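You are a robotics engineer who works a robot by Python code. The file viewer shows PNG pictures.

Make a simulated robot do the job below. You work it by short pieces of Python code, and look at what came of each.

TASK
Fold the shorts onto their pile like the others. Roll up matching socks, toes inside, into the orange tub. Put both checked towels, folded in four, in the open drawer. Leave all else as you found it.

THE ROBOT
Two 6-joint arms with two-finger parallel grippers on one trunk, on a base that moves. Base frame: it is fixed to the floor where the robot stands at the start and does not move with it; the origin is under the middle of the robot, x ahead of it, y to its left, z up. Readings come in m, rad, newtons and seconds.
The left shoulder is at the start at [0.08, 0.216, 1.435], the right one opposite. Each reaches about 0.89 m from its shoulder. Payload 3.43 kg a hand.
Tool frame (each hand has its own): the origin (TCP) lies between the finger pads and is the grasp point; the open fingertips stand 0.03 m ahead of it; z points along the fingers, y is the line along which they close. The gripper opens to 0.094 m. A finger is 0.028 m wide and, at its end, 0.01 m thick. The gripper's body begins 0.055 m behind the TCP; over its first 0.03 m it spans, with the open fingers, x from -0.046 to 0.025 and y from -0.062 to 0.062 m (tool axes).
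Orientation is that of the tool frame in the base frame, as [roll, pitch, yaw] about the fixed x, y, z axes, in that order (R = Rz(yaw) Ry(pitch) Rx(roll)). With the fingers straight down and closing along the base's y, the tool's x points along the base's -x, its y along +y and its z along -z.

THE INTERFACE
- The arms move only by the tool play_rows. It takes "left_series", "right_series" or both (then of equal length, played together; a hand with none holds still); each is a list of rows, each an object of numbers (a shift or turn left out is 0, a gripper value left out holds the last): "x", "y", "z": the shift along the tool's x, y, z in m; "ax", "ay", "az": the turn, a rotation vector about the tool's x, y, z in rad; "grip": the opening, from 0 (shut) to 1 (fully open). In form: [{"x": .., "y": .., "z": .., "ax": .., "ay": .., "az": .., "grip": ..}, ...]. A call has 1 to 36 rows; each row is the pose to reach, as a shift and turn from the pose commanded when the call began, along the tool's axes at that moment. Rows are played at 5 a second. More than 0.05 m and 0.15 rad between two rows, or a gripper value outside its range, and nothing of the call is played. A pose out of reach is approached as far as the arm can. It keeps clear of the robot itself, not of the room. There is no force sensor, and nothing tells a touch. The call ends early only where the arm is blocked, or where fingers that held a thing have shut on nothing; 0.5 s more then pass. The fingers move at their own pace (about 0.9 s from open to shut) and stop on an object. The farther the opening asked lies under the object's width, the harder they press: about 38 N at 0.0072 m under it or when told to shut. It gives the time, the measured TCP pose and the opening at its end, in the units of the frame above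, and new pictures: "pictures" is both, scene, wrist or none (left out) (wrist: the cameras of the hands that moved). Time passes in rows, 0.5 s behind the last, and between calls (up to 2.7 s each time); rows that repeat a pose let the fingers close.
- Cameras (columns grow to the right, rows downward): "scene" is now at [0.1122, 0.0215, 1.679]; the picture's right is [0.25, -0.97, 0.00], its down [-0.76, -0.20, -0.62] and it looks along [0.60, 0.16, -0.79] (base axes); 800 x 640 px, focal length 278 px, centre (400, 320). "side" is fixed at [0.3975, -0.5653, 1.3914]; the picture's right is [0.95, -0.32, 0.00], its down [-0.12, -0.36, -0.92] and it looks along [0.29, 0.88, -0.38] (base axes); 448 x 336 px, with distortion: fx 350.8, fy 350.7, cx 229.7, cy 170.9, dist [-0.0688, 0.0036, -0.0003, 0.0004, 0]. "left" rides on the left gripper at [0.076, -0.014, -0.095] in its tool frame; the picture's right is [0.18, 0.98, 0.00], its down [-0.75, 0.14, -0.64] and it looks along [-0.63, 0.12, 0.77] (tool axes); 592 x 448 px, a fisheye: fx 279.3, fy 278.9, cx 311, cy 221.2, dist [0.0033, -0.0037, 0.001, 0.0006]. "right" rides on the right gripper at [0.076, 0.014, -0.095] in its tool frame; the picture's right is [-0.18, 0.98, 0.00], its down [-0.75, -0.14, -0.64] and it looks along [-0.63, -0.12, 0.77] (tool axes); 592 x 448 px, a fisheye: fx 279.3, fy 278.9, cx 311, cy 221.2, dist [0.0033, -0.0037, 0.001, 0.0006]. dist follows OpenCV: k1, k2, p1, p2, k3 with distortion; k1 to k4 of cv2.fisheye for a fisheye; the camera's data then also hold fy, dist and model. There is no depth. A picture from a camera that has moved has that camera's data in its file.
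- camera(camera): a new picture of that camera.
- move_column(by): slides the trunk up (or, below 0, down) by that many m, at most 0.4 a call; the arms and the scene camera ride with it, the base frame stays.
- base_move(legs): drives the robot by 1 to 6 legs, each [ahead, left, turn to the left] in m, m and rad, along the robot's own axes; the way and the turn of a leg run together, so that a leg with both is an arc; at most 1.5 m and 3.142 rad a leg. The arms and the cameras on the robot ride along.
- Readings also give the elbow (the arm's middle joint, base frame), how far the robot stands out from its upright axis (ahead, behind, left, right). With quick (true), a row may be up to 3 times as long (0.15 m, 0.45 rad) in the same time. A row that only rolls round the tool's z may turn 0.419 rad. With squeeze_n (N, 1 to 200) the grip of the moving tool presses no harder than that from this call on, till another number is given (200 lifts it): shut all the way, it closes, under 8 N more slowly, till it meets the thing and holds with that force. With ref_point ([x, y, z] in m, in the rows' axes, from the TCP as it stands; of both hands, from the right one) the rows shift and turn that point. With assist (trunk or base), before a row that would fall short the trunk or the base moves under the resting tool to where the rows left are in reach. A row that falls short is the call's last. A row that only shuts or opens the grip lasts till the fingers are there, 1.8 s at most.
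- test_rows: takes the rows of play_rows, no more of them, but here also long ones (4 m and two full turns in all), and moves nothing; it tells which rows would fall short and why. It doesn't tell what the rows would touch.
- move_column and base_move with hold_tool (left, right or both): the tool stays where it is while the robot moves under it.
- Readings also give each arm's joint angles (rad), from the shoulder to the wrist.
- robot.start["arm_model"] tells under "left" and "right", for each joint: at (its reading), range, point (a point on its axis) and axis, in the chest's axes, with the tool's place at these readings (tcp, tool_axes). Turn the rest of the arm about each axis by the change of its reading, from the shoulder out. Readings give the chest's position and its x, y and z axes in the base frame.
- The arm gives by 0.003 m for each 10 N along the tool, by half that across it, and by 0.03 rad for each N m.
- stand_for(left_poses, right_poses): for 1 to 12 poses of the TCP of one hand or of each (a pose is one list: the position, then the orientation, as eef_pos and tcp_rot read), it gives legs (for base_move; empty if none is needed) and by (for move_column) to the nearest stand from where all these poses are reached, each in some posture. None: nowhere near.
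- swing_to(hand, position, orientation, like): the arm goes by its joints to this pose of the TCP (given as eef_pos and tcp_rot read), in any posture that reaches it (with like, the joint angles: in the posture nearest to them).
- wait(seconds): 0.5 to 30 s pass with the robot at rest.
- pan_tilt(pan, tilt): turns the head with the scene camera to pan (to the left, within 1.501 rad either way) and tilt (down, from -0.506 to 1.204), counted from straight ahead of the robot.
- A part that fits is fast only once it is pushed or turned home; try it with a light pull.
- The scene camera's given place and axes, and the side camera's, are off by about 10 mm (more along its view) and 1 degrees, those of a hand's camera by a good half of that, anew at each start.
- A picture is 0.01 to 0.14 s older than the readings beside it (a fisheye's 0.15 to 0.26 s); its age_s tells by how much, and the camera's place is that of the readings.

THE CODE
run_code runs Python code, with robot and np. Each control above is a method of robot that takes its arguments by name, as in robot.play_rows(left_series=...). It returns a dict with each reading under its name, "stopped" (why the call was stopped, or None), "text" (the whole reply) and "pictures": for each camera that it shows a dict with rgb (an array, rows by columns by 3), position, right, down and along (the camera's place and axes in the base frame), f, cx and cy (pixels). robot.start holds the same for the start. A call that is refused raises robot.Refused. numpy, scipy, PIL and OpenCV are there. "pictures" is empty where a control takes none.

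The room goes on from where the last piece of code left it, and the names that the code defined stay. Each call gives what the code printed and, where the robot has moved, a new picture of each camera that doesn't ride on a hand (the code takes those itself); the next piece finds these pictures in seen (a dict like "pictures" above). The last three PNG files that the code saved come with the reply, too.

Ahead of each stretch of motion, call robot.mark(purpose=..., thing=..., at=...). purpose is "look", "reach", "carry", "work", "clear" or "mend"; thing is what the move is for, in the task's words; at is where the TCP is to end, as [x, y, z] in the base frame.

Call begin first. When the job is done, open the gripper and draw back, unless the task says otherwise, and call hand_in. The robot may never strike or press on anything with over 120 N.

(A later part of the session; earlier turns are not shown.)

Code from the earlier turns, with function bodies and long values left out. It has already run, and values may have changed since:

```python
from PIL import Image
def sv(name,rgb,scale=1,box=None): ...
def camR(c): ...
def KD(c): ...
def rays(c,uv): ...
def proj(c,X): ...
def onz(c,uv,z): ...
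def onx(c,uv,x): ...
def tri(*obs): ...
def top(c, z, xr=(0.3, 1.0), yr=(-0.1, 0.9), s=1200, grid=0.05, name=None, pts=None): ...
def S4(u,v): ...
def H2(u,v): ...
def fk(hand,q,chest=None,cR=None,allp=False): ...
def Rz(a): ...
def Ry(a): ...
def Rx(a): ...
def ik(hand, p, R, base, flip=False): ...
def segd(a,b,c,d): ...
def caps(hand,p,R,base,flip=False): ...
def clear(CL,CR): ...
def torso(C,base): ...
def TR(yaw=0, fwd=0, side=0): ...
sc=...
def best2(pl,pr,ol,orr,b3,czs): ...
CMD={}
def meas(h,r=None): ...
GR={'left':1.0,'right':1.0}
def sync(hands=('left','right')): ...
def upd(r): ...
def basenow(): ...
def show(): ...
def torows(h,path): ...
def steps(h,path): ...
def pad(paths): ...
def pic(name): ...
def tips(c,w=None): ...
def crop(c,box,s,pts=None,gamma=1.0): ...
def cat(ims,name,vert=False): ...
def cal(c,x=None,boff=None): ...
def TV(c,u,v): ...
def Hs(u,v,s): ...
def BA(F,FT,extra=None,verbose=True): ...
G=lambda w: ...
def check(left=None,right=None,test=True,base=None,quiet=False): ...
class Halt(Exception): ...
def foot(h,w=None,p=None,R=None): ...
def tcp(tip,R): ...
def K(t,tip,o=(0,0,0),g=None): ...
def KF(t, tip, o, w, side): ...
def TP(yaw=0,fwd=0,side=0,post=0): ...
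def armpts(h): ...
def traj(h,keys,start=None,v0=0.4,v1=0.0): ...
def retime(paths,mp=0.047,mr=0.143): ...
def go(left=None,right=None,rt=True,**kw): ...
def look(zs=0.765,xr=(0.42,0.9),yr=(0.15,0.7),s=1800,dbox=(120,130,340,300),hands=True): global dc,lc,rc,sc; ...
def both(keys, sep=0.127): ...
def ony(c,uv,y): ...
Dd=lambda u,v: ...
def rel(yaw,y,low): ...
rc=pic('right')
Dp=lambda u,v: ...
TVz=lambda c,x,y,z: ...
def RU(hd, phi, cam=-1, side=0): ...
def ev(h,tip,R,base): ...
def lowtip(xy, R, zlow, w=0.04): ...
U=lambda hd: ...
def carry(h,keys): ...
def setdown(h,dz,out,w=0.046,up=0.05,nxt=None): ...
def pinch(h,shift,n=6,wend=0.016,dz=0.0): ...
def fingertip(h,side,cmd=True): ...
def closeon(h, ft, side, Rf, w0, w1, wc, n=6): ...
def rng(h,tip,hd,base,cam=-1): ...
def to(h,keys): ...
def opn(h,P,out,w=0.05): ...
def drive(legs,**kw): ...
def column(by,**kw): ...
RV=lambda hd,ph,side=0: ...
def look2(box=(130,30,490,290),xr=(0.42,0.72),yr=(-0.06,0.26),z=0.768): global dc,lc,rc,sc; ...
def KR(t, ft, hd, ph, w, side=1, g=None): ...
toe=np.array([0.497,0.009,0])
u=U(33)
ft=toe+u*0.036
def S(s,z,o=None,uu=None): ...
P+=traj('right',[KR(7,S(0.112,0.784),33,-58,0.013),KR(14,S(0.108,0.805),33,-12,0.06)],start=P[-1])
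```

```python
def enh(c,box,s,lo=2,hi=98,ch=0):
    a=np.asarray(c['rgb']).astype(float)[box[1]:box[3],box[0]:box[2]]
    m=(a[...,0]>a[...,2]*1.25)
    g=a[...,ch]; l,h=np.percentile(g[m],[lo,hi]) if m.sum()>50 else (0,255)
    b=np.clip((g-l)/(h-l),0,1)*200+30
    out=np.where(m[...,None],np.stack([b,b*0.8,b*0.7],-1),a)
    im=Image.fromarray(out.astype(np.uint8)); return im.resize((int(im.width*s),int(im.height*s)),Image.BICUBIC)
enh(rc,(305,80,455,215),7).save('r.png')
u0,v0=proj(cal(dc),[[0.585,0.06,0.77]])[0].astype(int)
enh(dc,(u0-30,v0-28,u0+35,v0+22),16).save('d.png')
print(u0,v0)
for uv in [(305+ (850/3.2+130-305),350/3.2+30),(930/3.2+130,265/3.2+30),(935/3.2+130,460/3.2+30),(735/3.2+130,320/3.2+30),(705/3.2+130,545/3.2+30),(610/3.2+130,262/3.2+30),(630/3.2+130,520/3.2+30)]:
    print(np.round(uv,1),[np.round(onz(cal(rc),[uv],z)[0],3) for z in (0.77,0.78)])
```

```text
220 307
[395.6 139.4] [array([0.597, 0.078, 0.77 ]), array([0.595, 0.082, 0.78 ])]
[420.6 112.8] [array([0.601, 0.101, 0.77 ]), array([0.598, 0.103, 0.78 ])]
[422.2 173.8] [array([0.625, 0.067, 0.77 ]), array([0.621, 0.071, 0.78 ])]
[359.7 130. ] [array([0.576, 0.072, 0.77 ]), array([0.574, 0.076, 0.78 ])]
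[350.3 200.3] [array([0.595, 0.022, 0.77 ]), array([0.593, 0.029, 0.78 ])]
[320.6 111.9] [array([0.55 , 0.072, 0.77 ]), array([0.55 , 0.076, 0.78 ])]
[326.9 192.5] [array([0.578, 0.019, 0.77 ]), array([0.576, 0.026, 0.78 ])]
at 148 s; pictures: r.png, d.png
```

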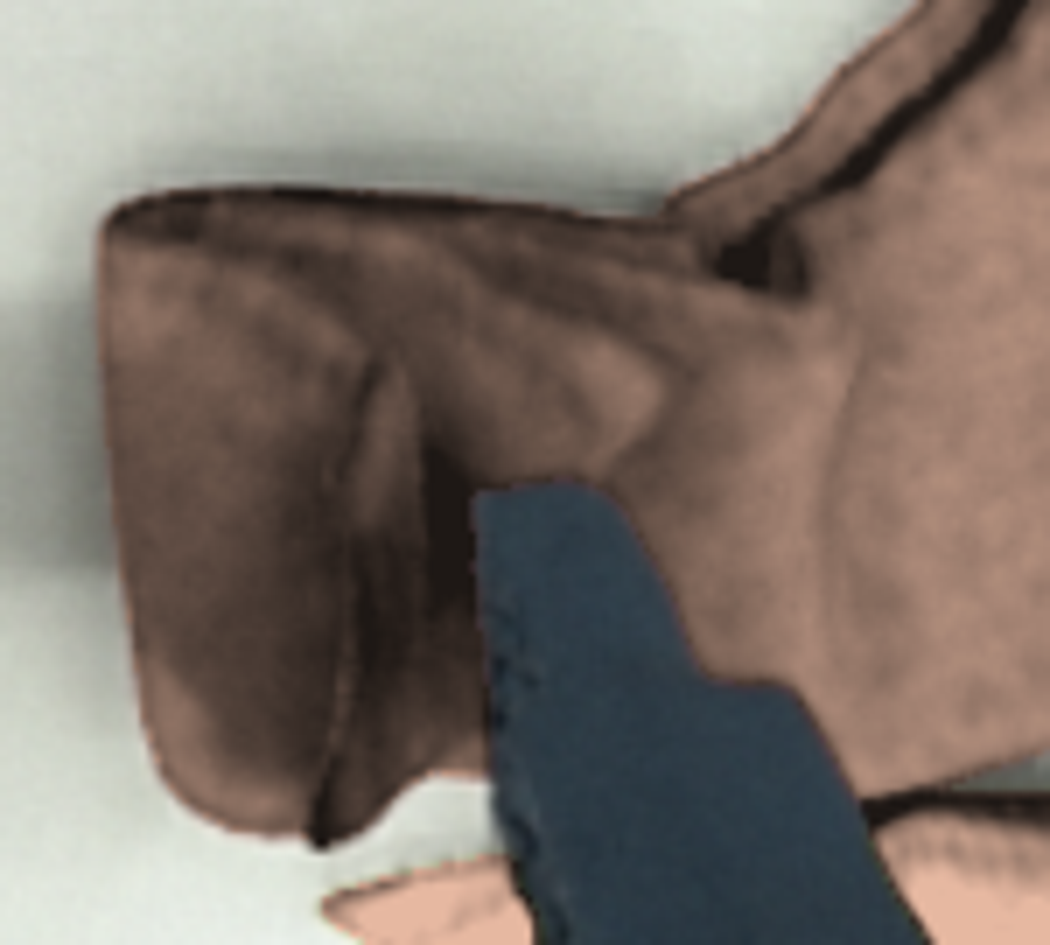

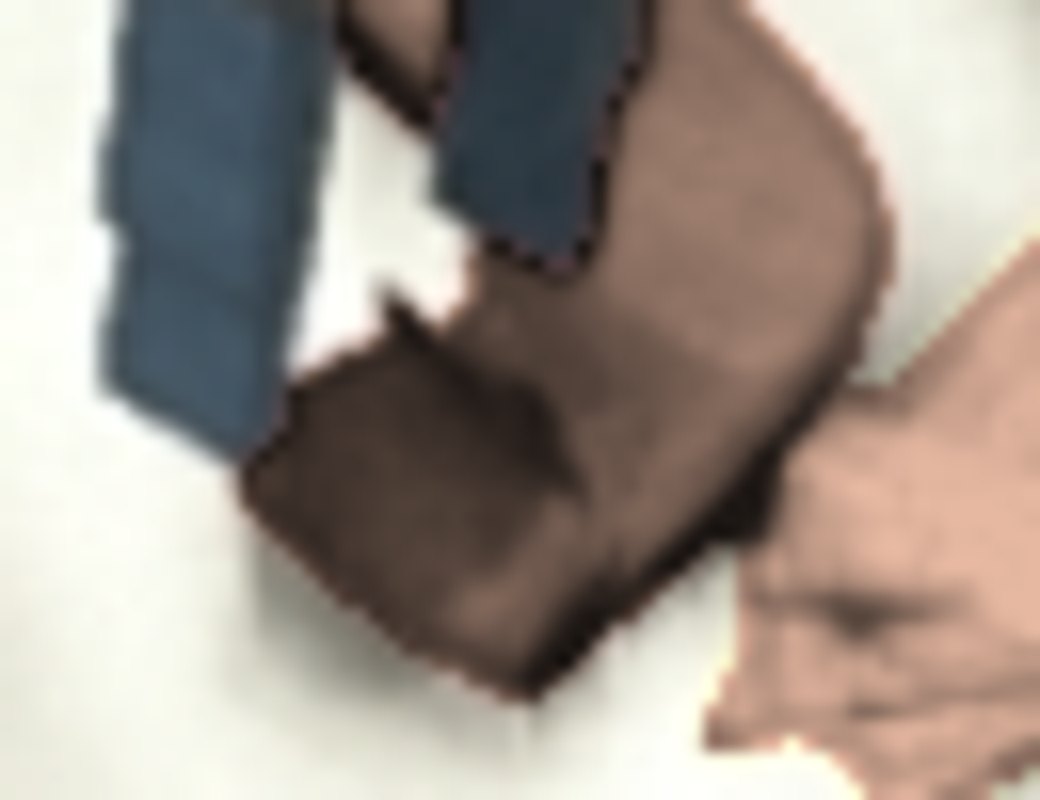

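```python
ft=np.array([0.591,0.063,0.7635])
P=traj('right',[KR(4,ft+[0.001,0.001,0.022],30,2,0.05),KR(8,ft,30,3.5,0.048)])
P+=closeon('right',ft,1,lambda f:RV(30,3.5+8*f*f),0.048,0.018,0.008,n=6)
robot.mark(purpose='work',thing='red socks',at=list(ft+[0,0,0.03]))
go(None,P,squeeze_n=12)
look2(box=(170,80,470,330))
```

```text
rows 16 {'right': (0.0078, 0.08)} arms/torso/joint margin/short [0.253 0.048 0.18  0.   ]
every row is in reach
t 153.5 stopped None base [0.2088, 0.4762, -0.002] chest z 1.3752
  left [0.7204 0.5172 0.9288] err mm [-0.5  0.3  0.7] rot err [-0.002 -0.002  0.001] w 0.0503 q [-0.538, 0.01, 0.0, 1.908, -0.349, -1.314, 0.52]
  right [0.5814 0.0571 0.7939] err mm [1.1 0.3 2.3] rot err [ 0.003 -0.006  0.002] w 0.0065 q [0.728, -0.033, 0.0, 1.665, 0.197, -1.566, 0.326]
wall 42.6
at 154 s; pictures: scene, side, r.png, t1.png, d.png
```

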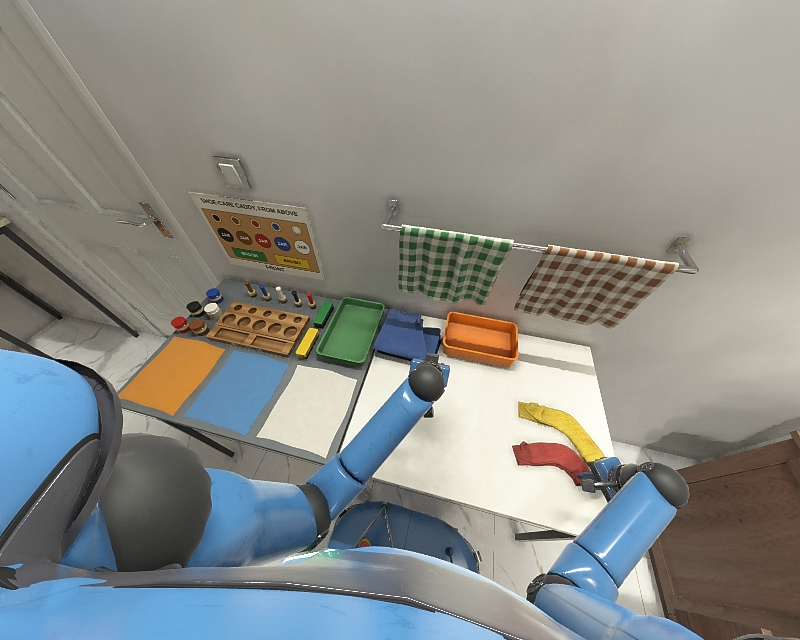

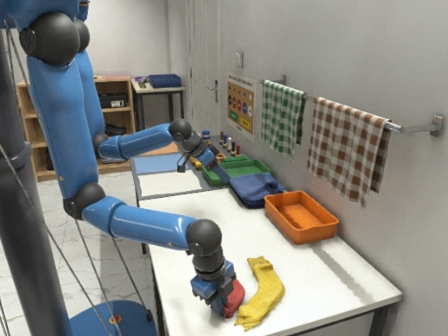

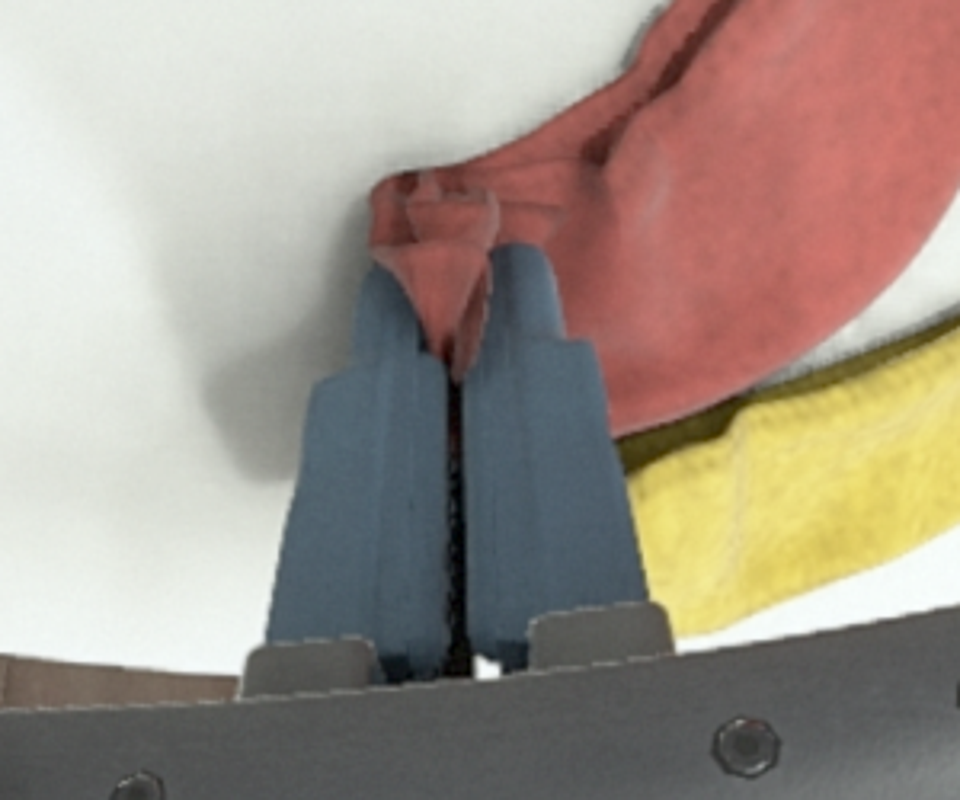

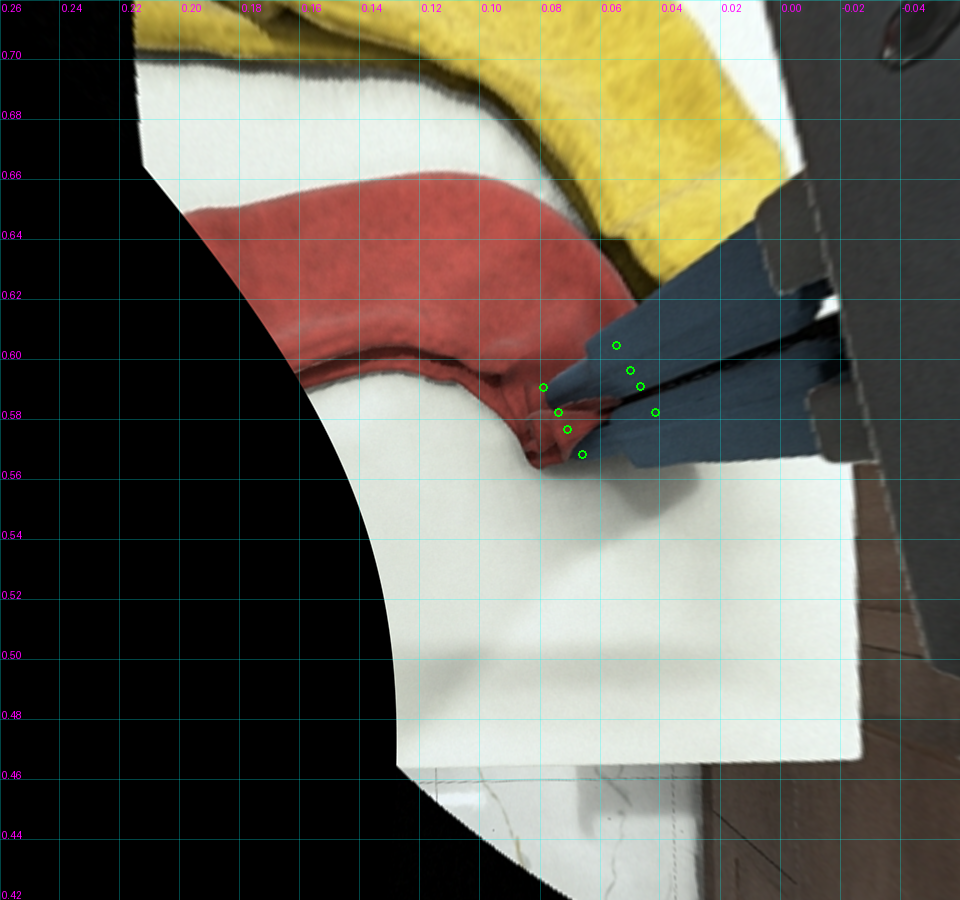

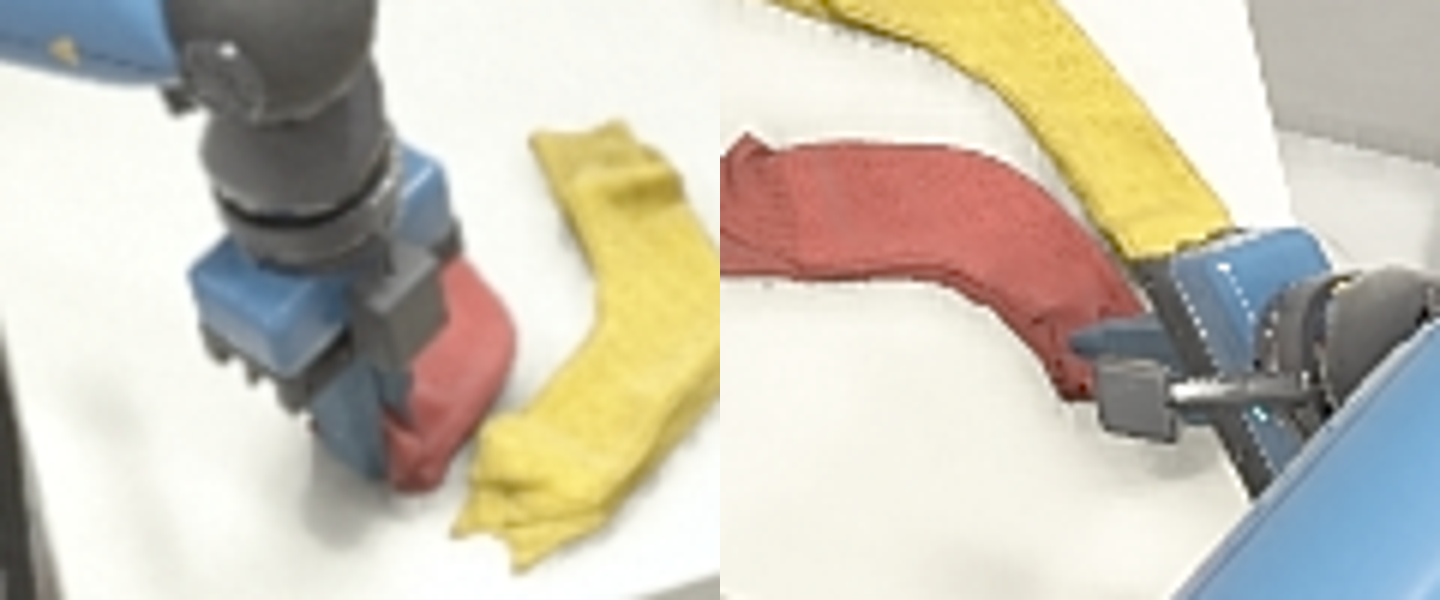

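```python
P=traj('right',[KR(3,(0.592,0.066,0.779),34,-10,0.0065,g=0),KR(7,(0.603,0.079,0.788),48,-36,0.0065,g=0),KR(11,(0.616,0.098,0.787),64,-57,0.0065,g=0)])
e=np.array([0.616,0.098,0.787]); u=U(66)
P+=[KR(0,e+u*0.0005,64,-57,0.010,g=G(0.026))[1:],KR(0,e+u*0.001,64,-57,0.022,g=G(0.026))[1:]]
P+=traj('right',[KR(7,e+u*0.042+[0,0,0.001],68,-56,0.026),KR(14,e+u*0.04+[0,0,0.03],72,-12,0.06)],start=P[-1])
robot.mark(purpose='work',thing='red socks',at=list(P[-1][0]))
go(None,P)
look2(xr=(0.50,0.76),yr=(-0.02,0.28))
```

```text
rows 28 {'right': (0.0102, 0.14)} arms/torso/joint margin/short [0.082 0.057 0.157 0.   ]
every row is in reach
t 159.6 stopped None base [0.2088, 0.4762, -0.002] chest z 1.3752
  left [0.7207 0.5169 0.9286] err mm [-0.2  0.   0.5] rot err [0.    0.    0.002] w 0.0503 q [-0.538, 0.01, 0.0, 1.908, -0.349, -1.314, 0.52]
  right [0.6254 0.1134 0.8533] err mm [0.3 0.8 0.7] rot err [-0.002 -0.005  0.006] w 0.0602 q [0.305, 0.033, 0.0, 1.777, -0.216, -1.801, -0.045]
wall 62.3
at 160 s; pictures: scene, side, r.png, t1.png, d.png
```

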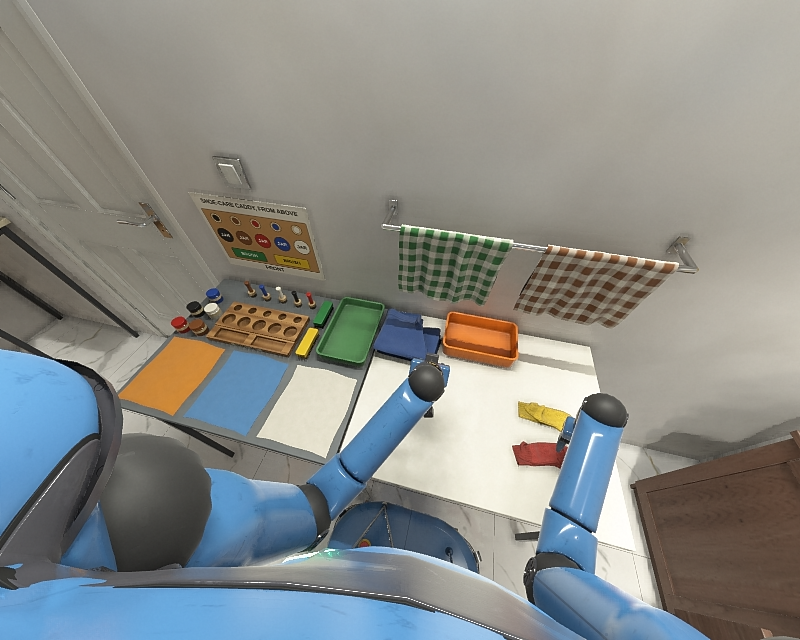

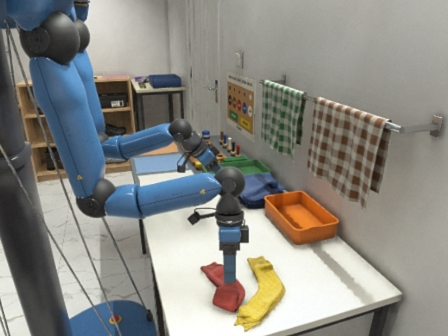

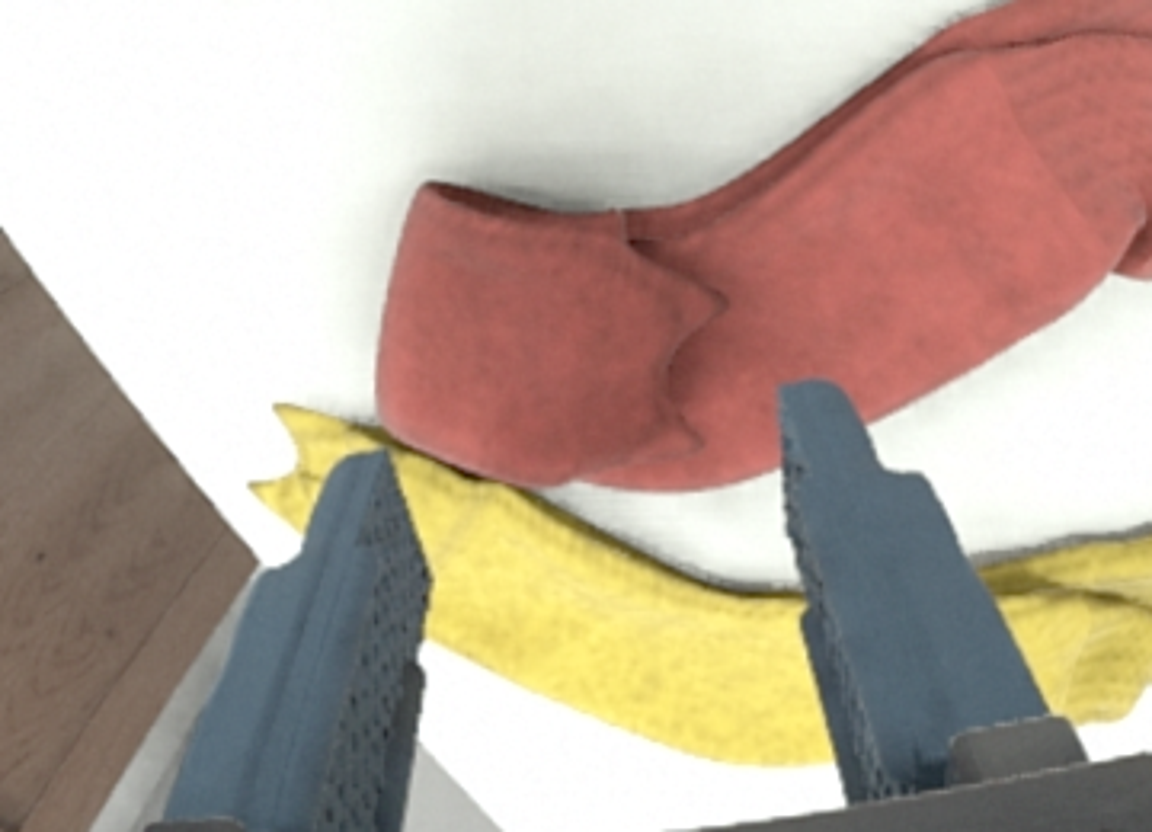

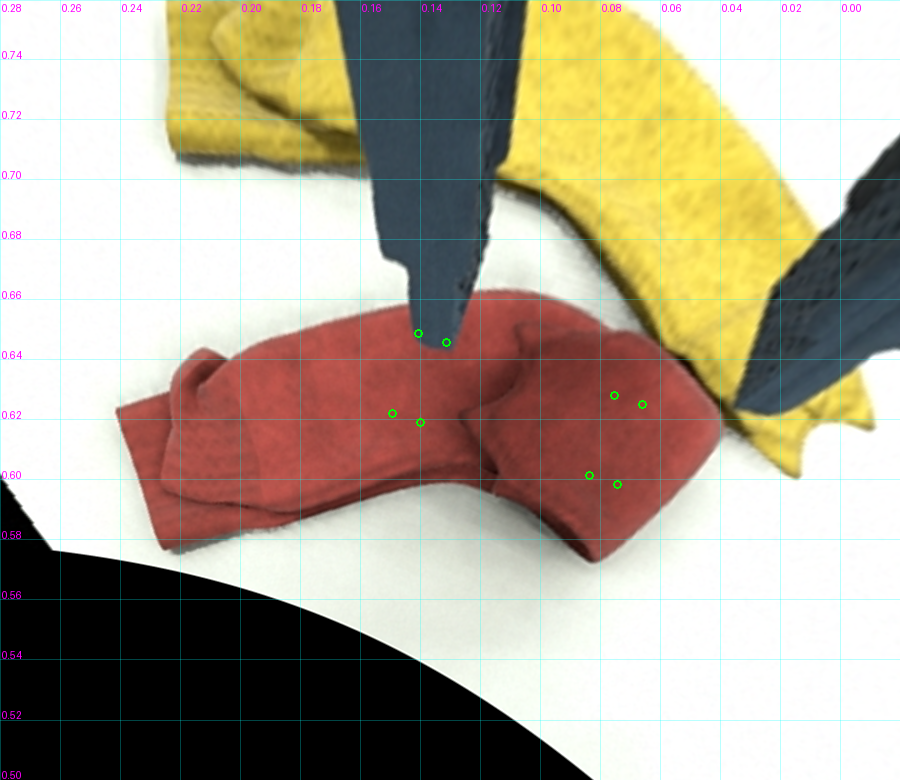

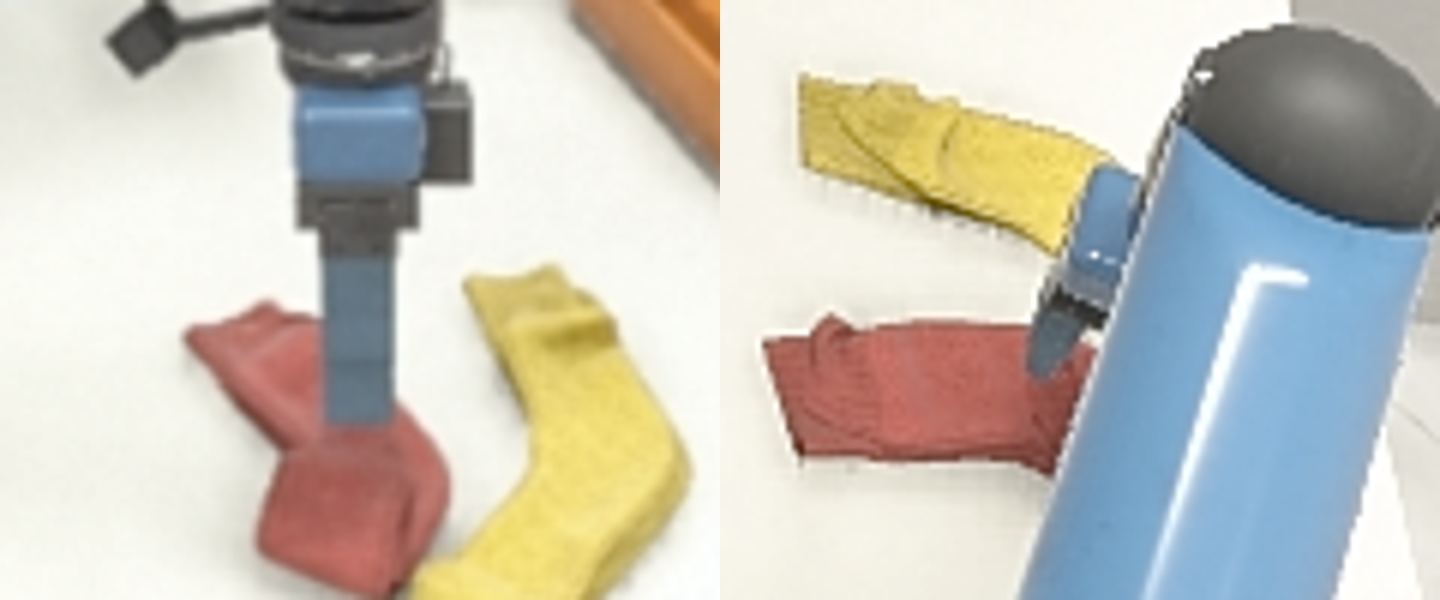

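```python
cr,cd=cal(rc),cal(dc)
f=lambda a,b:(a/3.2+130,b/3.2+30)
for nm,uv in dict(rear_in=f(425,185),rear_out=f(380,420),Tin=f(620,210),spikeL=f(725,303),notch=f(668,372),spikeR=f(703,445),out=f(570,482)).items():
    print(nm,[np.round(onz(cr,[uv],z)[0],3) for z in (0.772,0.782)])
enh(rc,(235,70,385,195),7).save('r.png')
u0,v0=proj(cd,[[0.61,0.08,0.77]])[0].astype(int)
enh(dc,(u0-30,v0-28,u0+35,v0+22),16).save('d.png')
C0=np.array([0.597,0.065,0]); u=U(52)
def Sx(s,z): q=C0+u*s; q[2]=z; return q
def KK(t,sb,zb,sf,zf,hd=52):
    # key by both fingertips' inner edges
    b,fr=Sx(sb,zb),Sx(sf,zf); w=np.linalg.norm(fr-b); ph=np.degrees(np.arcsin((zf-zb)/w))
    return KR(t,fr,hd,ph,w)
P=traj('right',[KK(6,-0.010,0.790,0.068,0.797),KK(10,-0.009,0.7615,0.068,0.7715),KK(14,-0.008,0.7612,0.043,0.7700),KK(16,-0.007,0.7607,0.040,0.7630)])
ft=Sx(0.040,0.7628)
P+=closeon('right',ft,1,lambda f:RV(52,2.7+7*f*f),0.047,0.02,0.009,n=5)
check(None,P)
e=np.array([0.629,0.128,0.783]); u2=U(97)
Q=traj('right',[KR(3,(0.622,0.100,0.774),58,-10,0.009,g=0),KR(7,(0.626,0.113,0.783),78,-35,0.009,g=0),KR(11,e,96,-55,0.009,g=0),KR(18,e+u2*0.05,97,-55,0.024),KR(25,e+u2*0.045+[0,0,0.035],98,-5,0.07)],start=P[-1])
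check(None,P+Q)
```

```text
rear_in [array([0.573, 0.084, 0.772]), array([0.572, 0.089, 0.782])]
rear_out [array([0.616, 0.042, 0.772]), array([0.613, 0.05 , 0.782])]
Tin [array([0.595, 0.117, 0.772]), array([0.593, 0.12 , 0.782])]
spikeL [array([0.621, 0.128, 0.772]), array([0.617, 0.13 , 0.782])]
notch [array([0.631, 0.11 , 0.772]), array([0.627, 0.114, 0.782])]
spikeR [array([0.65 , 0.11 , 0.772]), array([0.645, 0.113, 0.782])]
out [array([0.648, 0.077, 0.772]), array([0.643, 0.082, 0.782])]
rows 23 {'right': (0.0088, 0.101)} arms/torso/joint margin/short [0.233 0.065 0.208 0.   ]
every row is in reach
rows 48 {'right': (0.0144, 0.189)} arms/torso/joint margin/short [0.054 0.028 0.208 0.   ]
every row is in reach
at 160 s; pictures: scene, side, r.png, d.png
```

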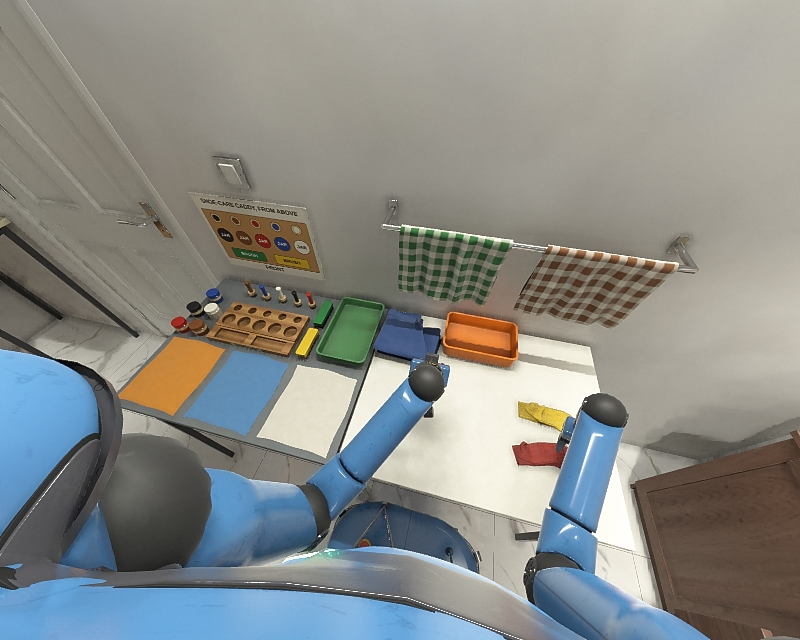

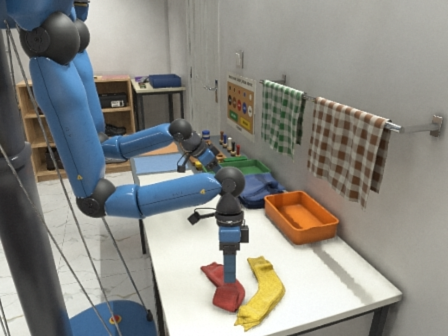

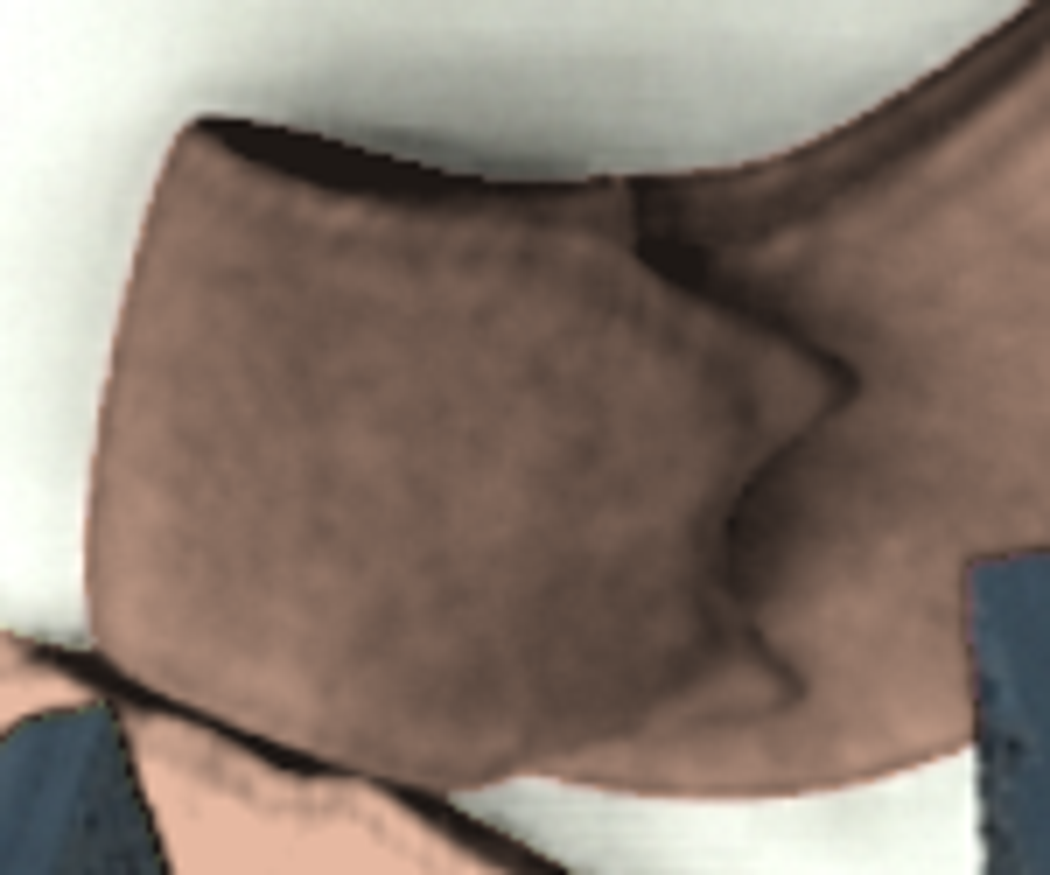

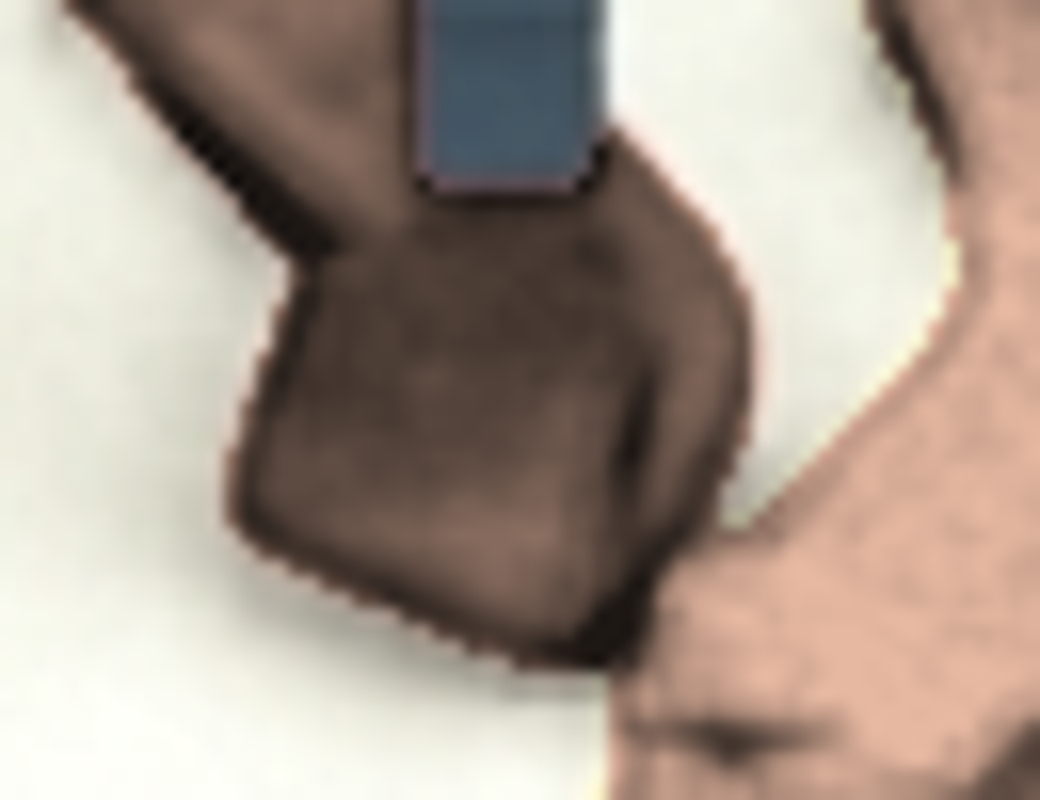

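```python
P=traj('right',[KK(6,-0.011,0.792,0.052,0.799),KK(11,-0.010,0.7615,0.049,0.7695),KK(13,-0.009,0.7612,0.041,0.7675),KK(15,-0.008,0.7607,0.039,0.7630)])
ft=Sx(0.039,0.7628)
P+=closeon('right',ft,1,lambda f:RV(52,2.7+7*f*f),0.047,0.02,0.009,n=5)
robot.mark(purpose='work',thing='red socks',at=list(P[-1][0]))
go(None,P,squeeze_n=12)
look2(box=(190,100,440,310),xr=(0.50,0.76),yr=(-0.02,0.28))
```

```text
rows 22 {'right': (0.0097, 0.106)} arms/torso/joint margin/short [0.234 0.065 0.209 0.   ]
every row is in reach
t 165.6 stopped None base [0.2088, 0.4762, -0.002] chest z 1.3752
  left [0.7205 0.5171 0.9287] err mm [-0.4  0.2  0.6] rot err [-0.002 -0.     0.001] w 0.0503 q [-0.538, 0.01, 0.0, 1.908, -0.349, -1.314, 0.52]
  right [0.6142 0.087  0.7936] err mm [0.7 0.9 2.5] rot err [-0.002 -0.007  0.004] w 0.013 q [0.593, 0.028, 0.0, 1.602, 0.171, -1.609, 0.077]
wall 55.3
at 166 s; pictures: scene, side, r.png, t1.png, d.png
```

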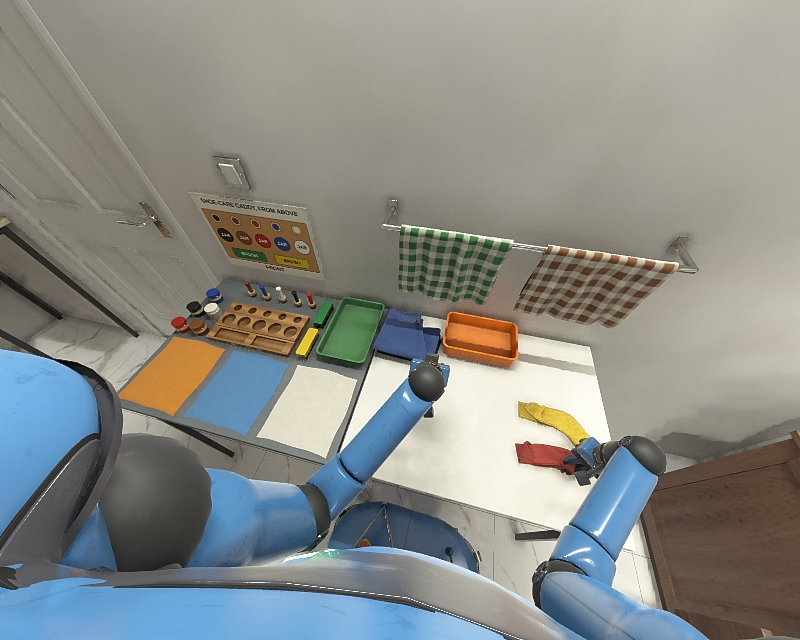

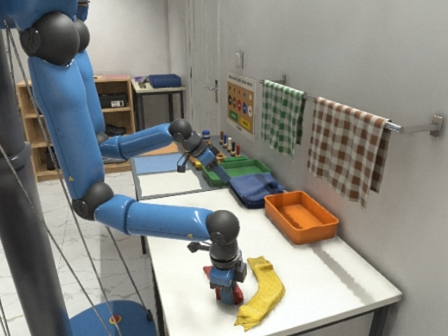

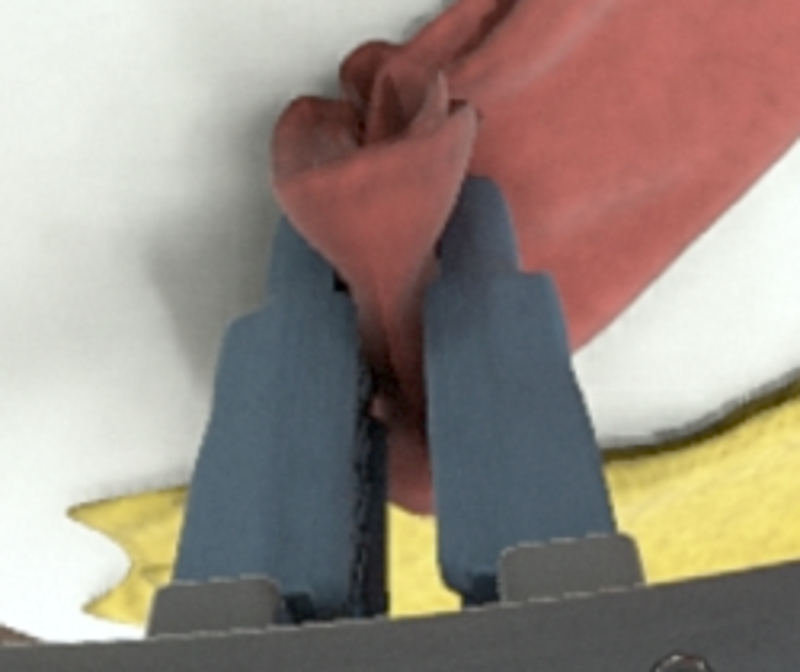

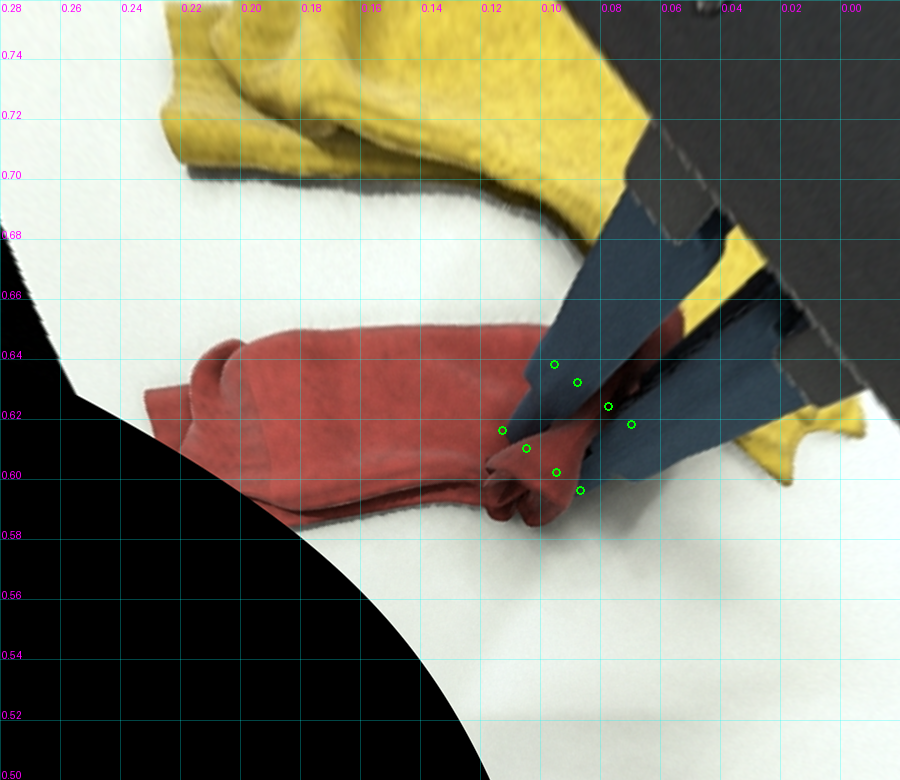

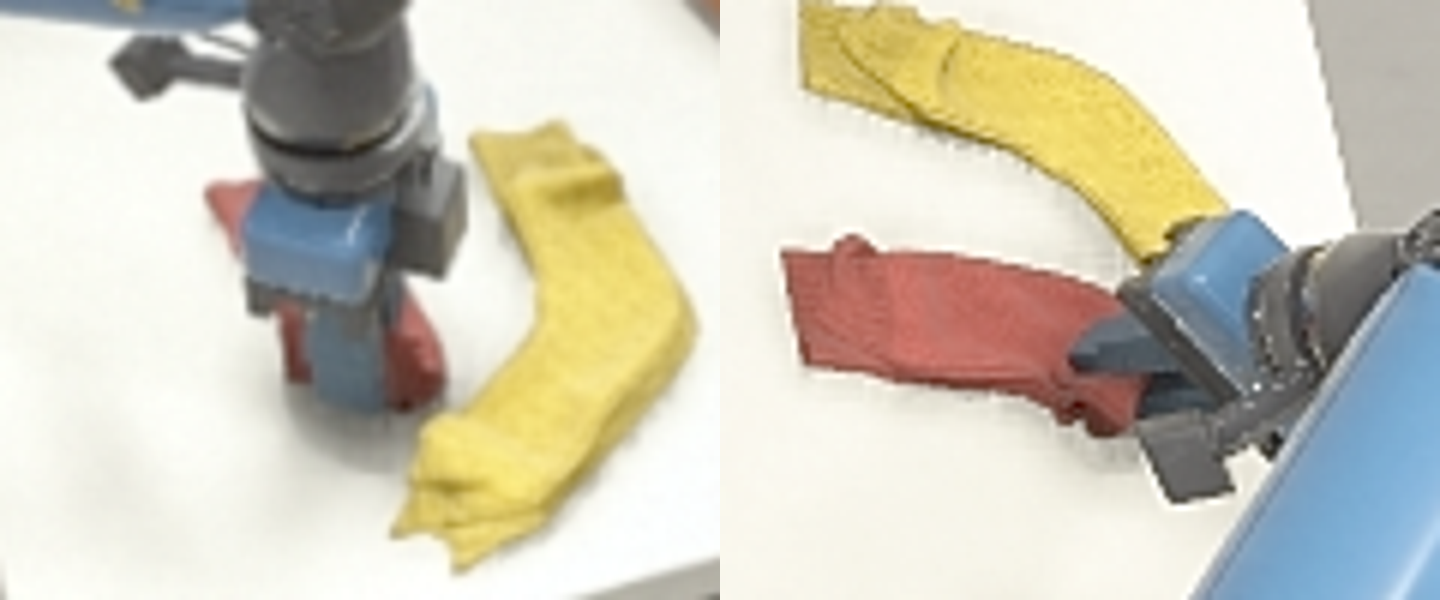

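```python
e=np.array([0.626,0.127,0.783]); u2=U(94)
Q=traj('right',[KR(3,(0.621,0.100,0.774),58,-8,0.013,g=0),KR(8,(0.624,0.113,0.782),76,-33,0.013,g=0),KR(13,e,93,-55,0.013,g=0)])
Q+=[KR(0,e+u2*0.0005,93,-55,0.015,g=G(0.03))[1:],KR(0,e+u2*0.001,93,-55,0.026,g=G(0.03))[1:]]
Q+=traj('right',[KR(7,e+u2*0.045+[0,0,0.001],94,-54,0.03),KR(14,e+u2*0.042+[0,0,0.038],95,-3,0.065)],start=Q[-1])
robot.mark(purpose='work',thing='red socks',at=list(Q[-1][0]))
go(None,Q)
look2(xr=(0.50,0.76),yr=(-0.02,0.28))
```

```text
rows 30 {'right': (0.0099, 0.142)} arms/torso/joint margin/short [0.054 0.03  0.205 0.   ]
every row is in reach
t 172.0 stopped None base [0.2088, 0.4762, -0.002] chest z 1.3752
  left [0.7208 0.5168 0.9286] err mm [-0.1 -0.1  0.5] rot err [0.    0.    0.002] w 0.0503 q [-0.538, 0.01, 0.0, 1.908, -0.349, -1.314, 0.52]
  right [0.6269 0.1387 0.8536] err mm [1.1 0.6 0.9] rot err [0.004 0.    0.005] w 0.065 q [0.332, 0.01, 0.0, 1.819, -0.045, -1.808, -0.433]
wall 79.0
at 172 s; pictures: scene, side, r.png, t1.png, d.png
```

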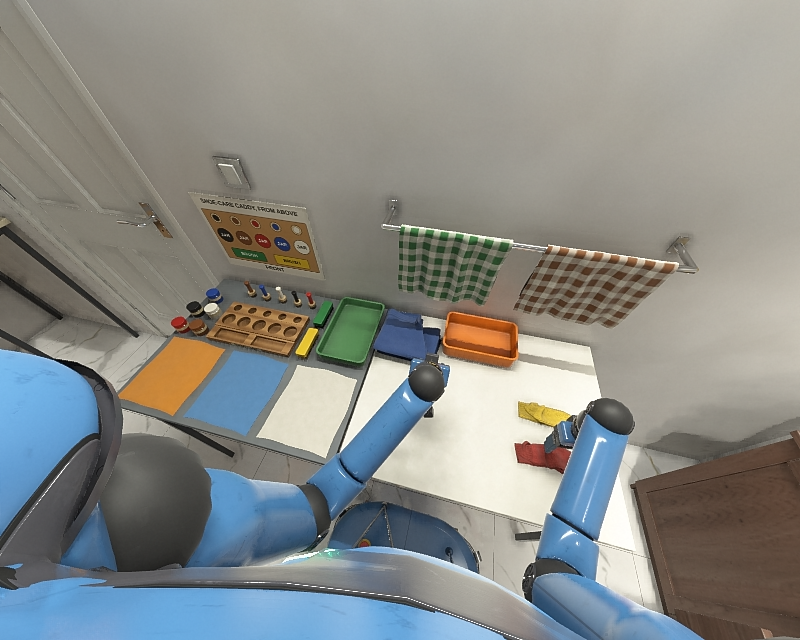

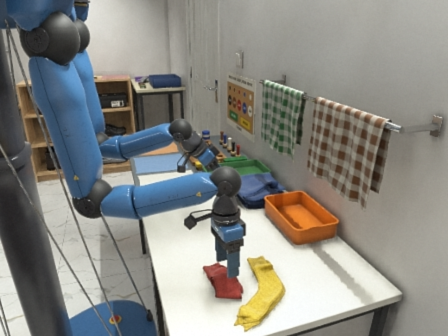

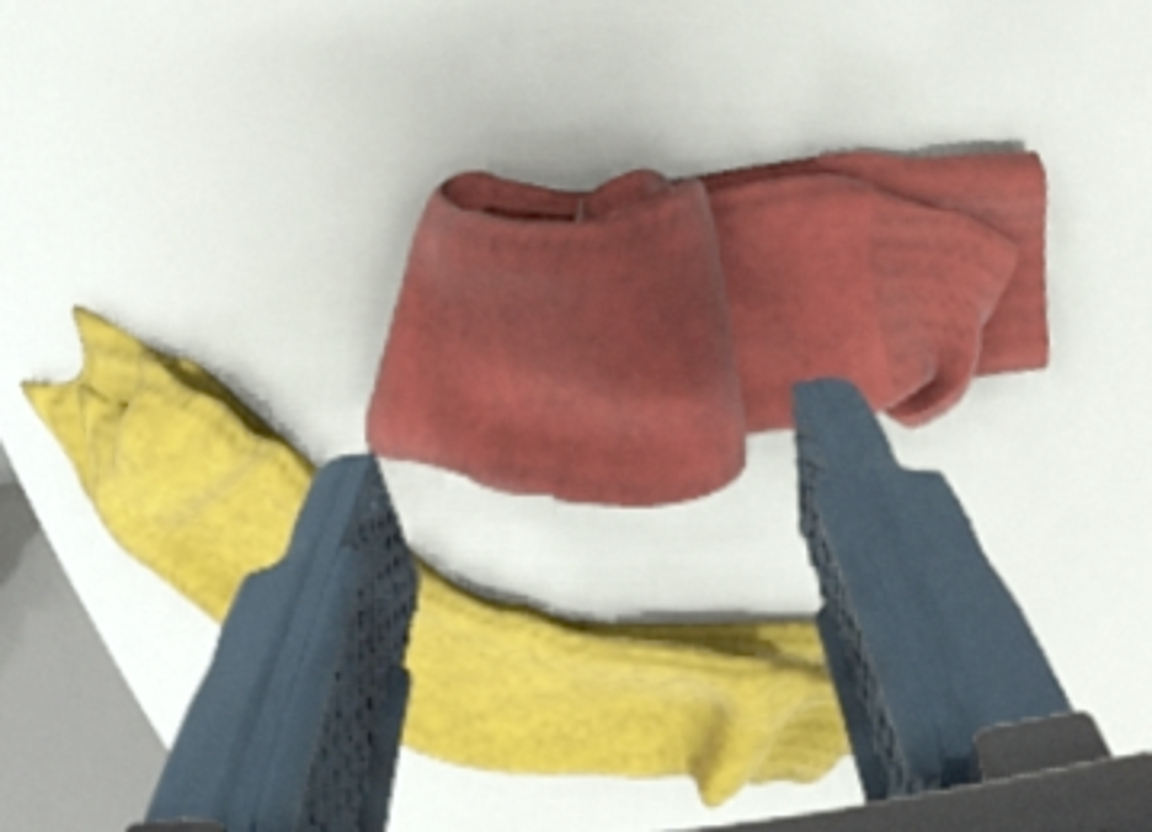

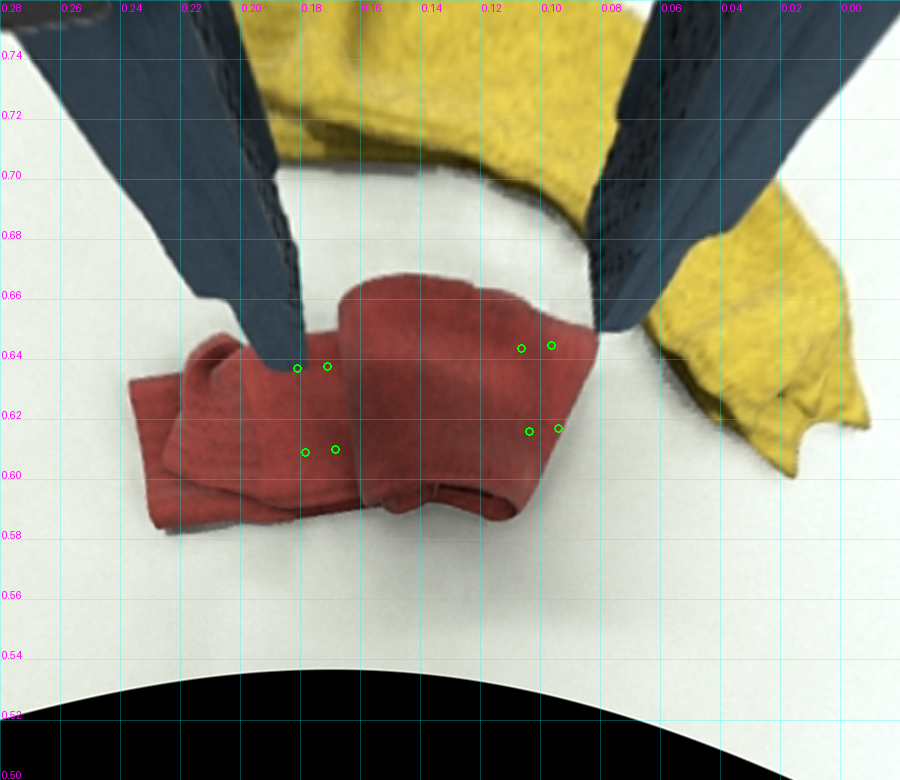

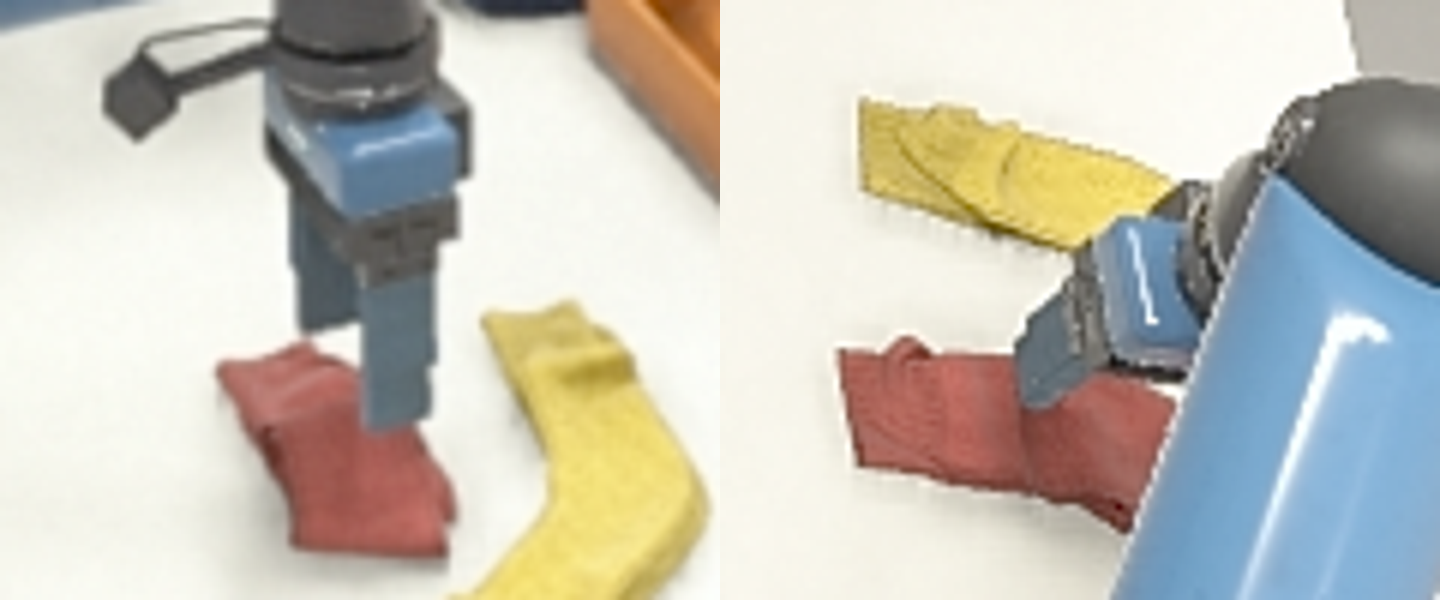

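```python
C0=np.array([0.620,0.098,0]); u=U(90)
KK0=KK
KK=lambda *a: KK0(*a,hd=90)
P=traj('right',[KK(5,-0.014,0.792,0.071,0.800),KK(10,-0.013,0.7615,0.068,0.7715),KK(14,-0.007,0.7612,0.046,0.7700),KK(16,-0.005,0.7607,0.043,0.7630)])
ft=Sx(0.043,0.7628)
P+=closeon('right',ft,1,lambda f:RV(90,2.7+7*f*f),0.048,0.024,0.015,n=5)
robot.mark(purpose='work',thing='red socks',at=list(P[-1][0]))
go(None,P,squeeze_n=8)
look2(box=(190,100,440,310),xr=(0.50,0.76),yr=(-0.02,0.28))
top(cal(sc),0.818,(0.80,1.10),(0.18,0.58),s=2500,name='d.png',grid=0.02);
```

```text
rows 23 {'right': (0.0076, 0.058)} arms/torso/joint margin/short [0.23  0.058 0.205 0.   ]
every row is in reach
t 178.9 stopped None base [0.2088, 0.4762, -0.002] chest z 1.3752
  left [0.7206 0.5171 0.9287] err mm [-0.3  0.2  0.6] rot err [-0.002 -0.     0.001] w 0.0503 q [-0.538, 0.01, 0.0, 1.908, -0.349, -1.314, 0.52]
  right [0.6202 0.1267 0.7928] err mm [0.2 0.4 2.1] rot err [-0.002 -0.     0.   ] w 0.0173 q [0.478, 0.049, 0.0, 1.574, 0.15, -1.698, -0.463]
wall 57.5
at 179 s; pictures: scene, side, r.png, t1.png, d.png
```

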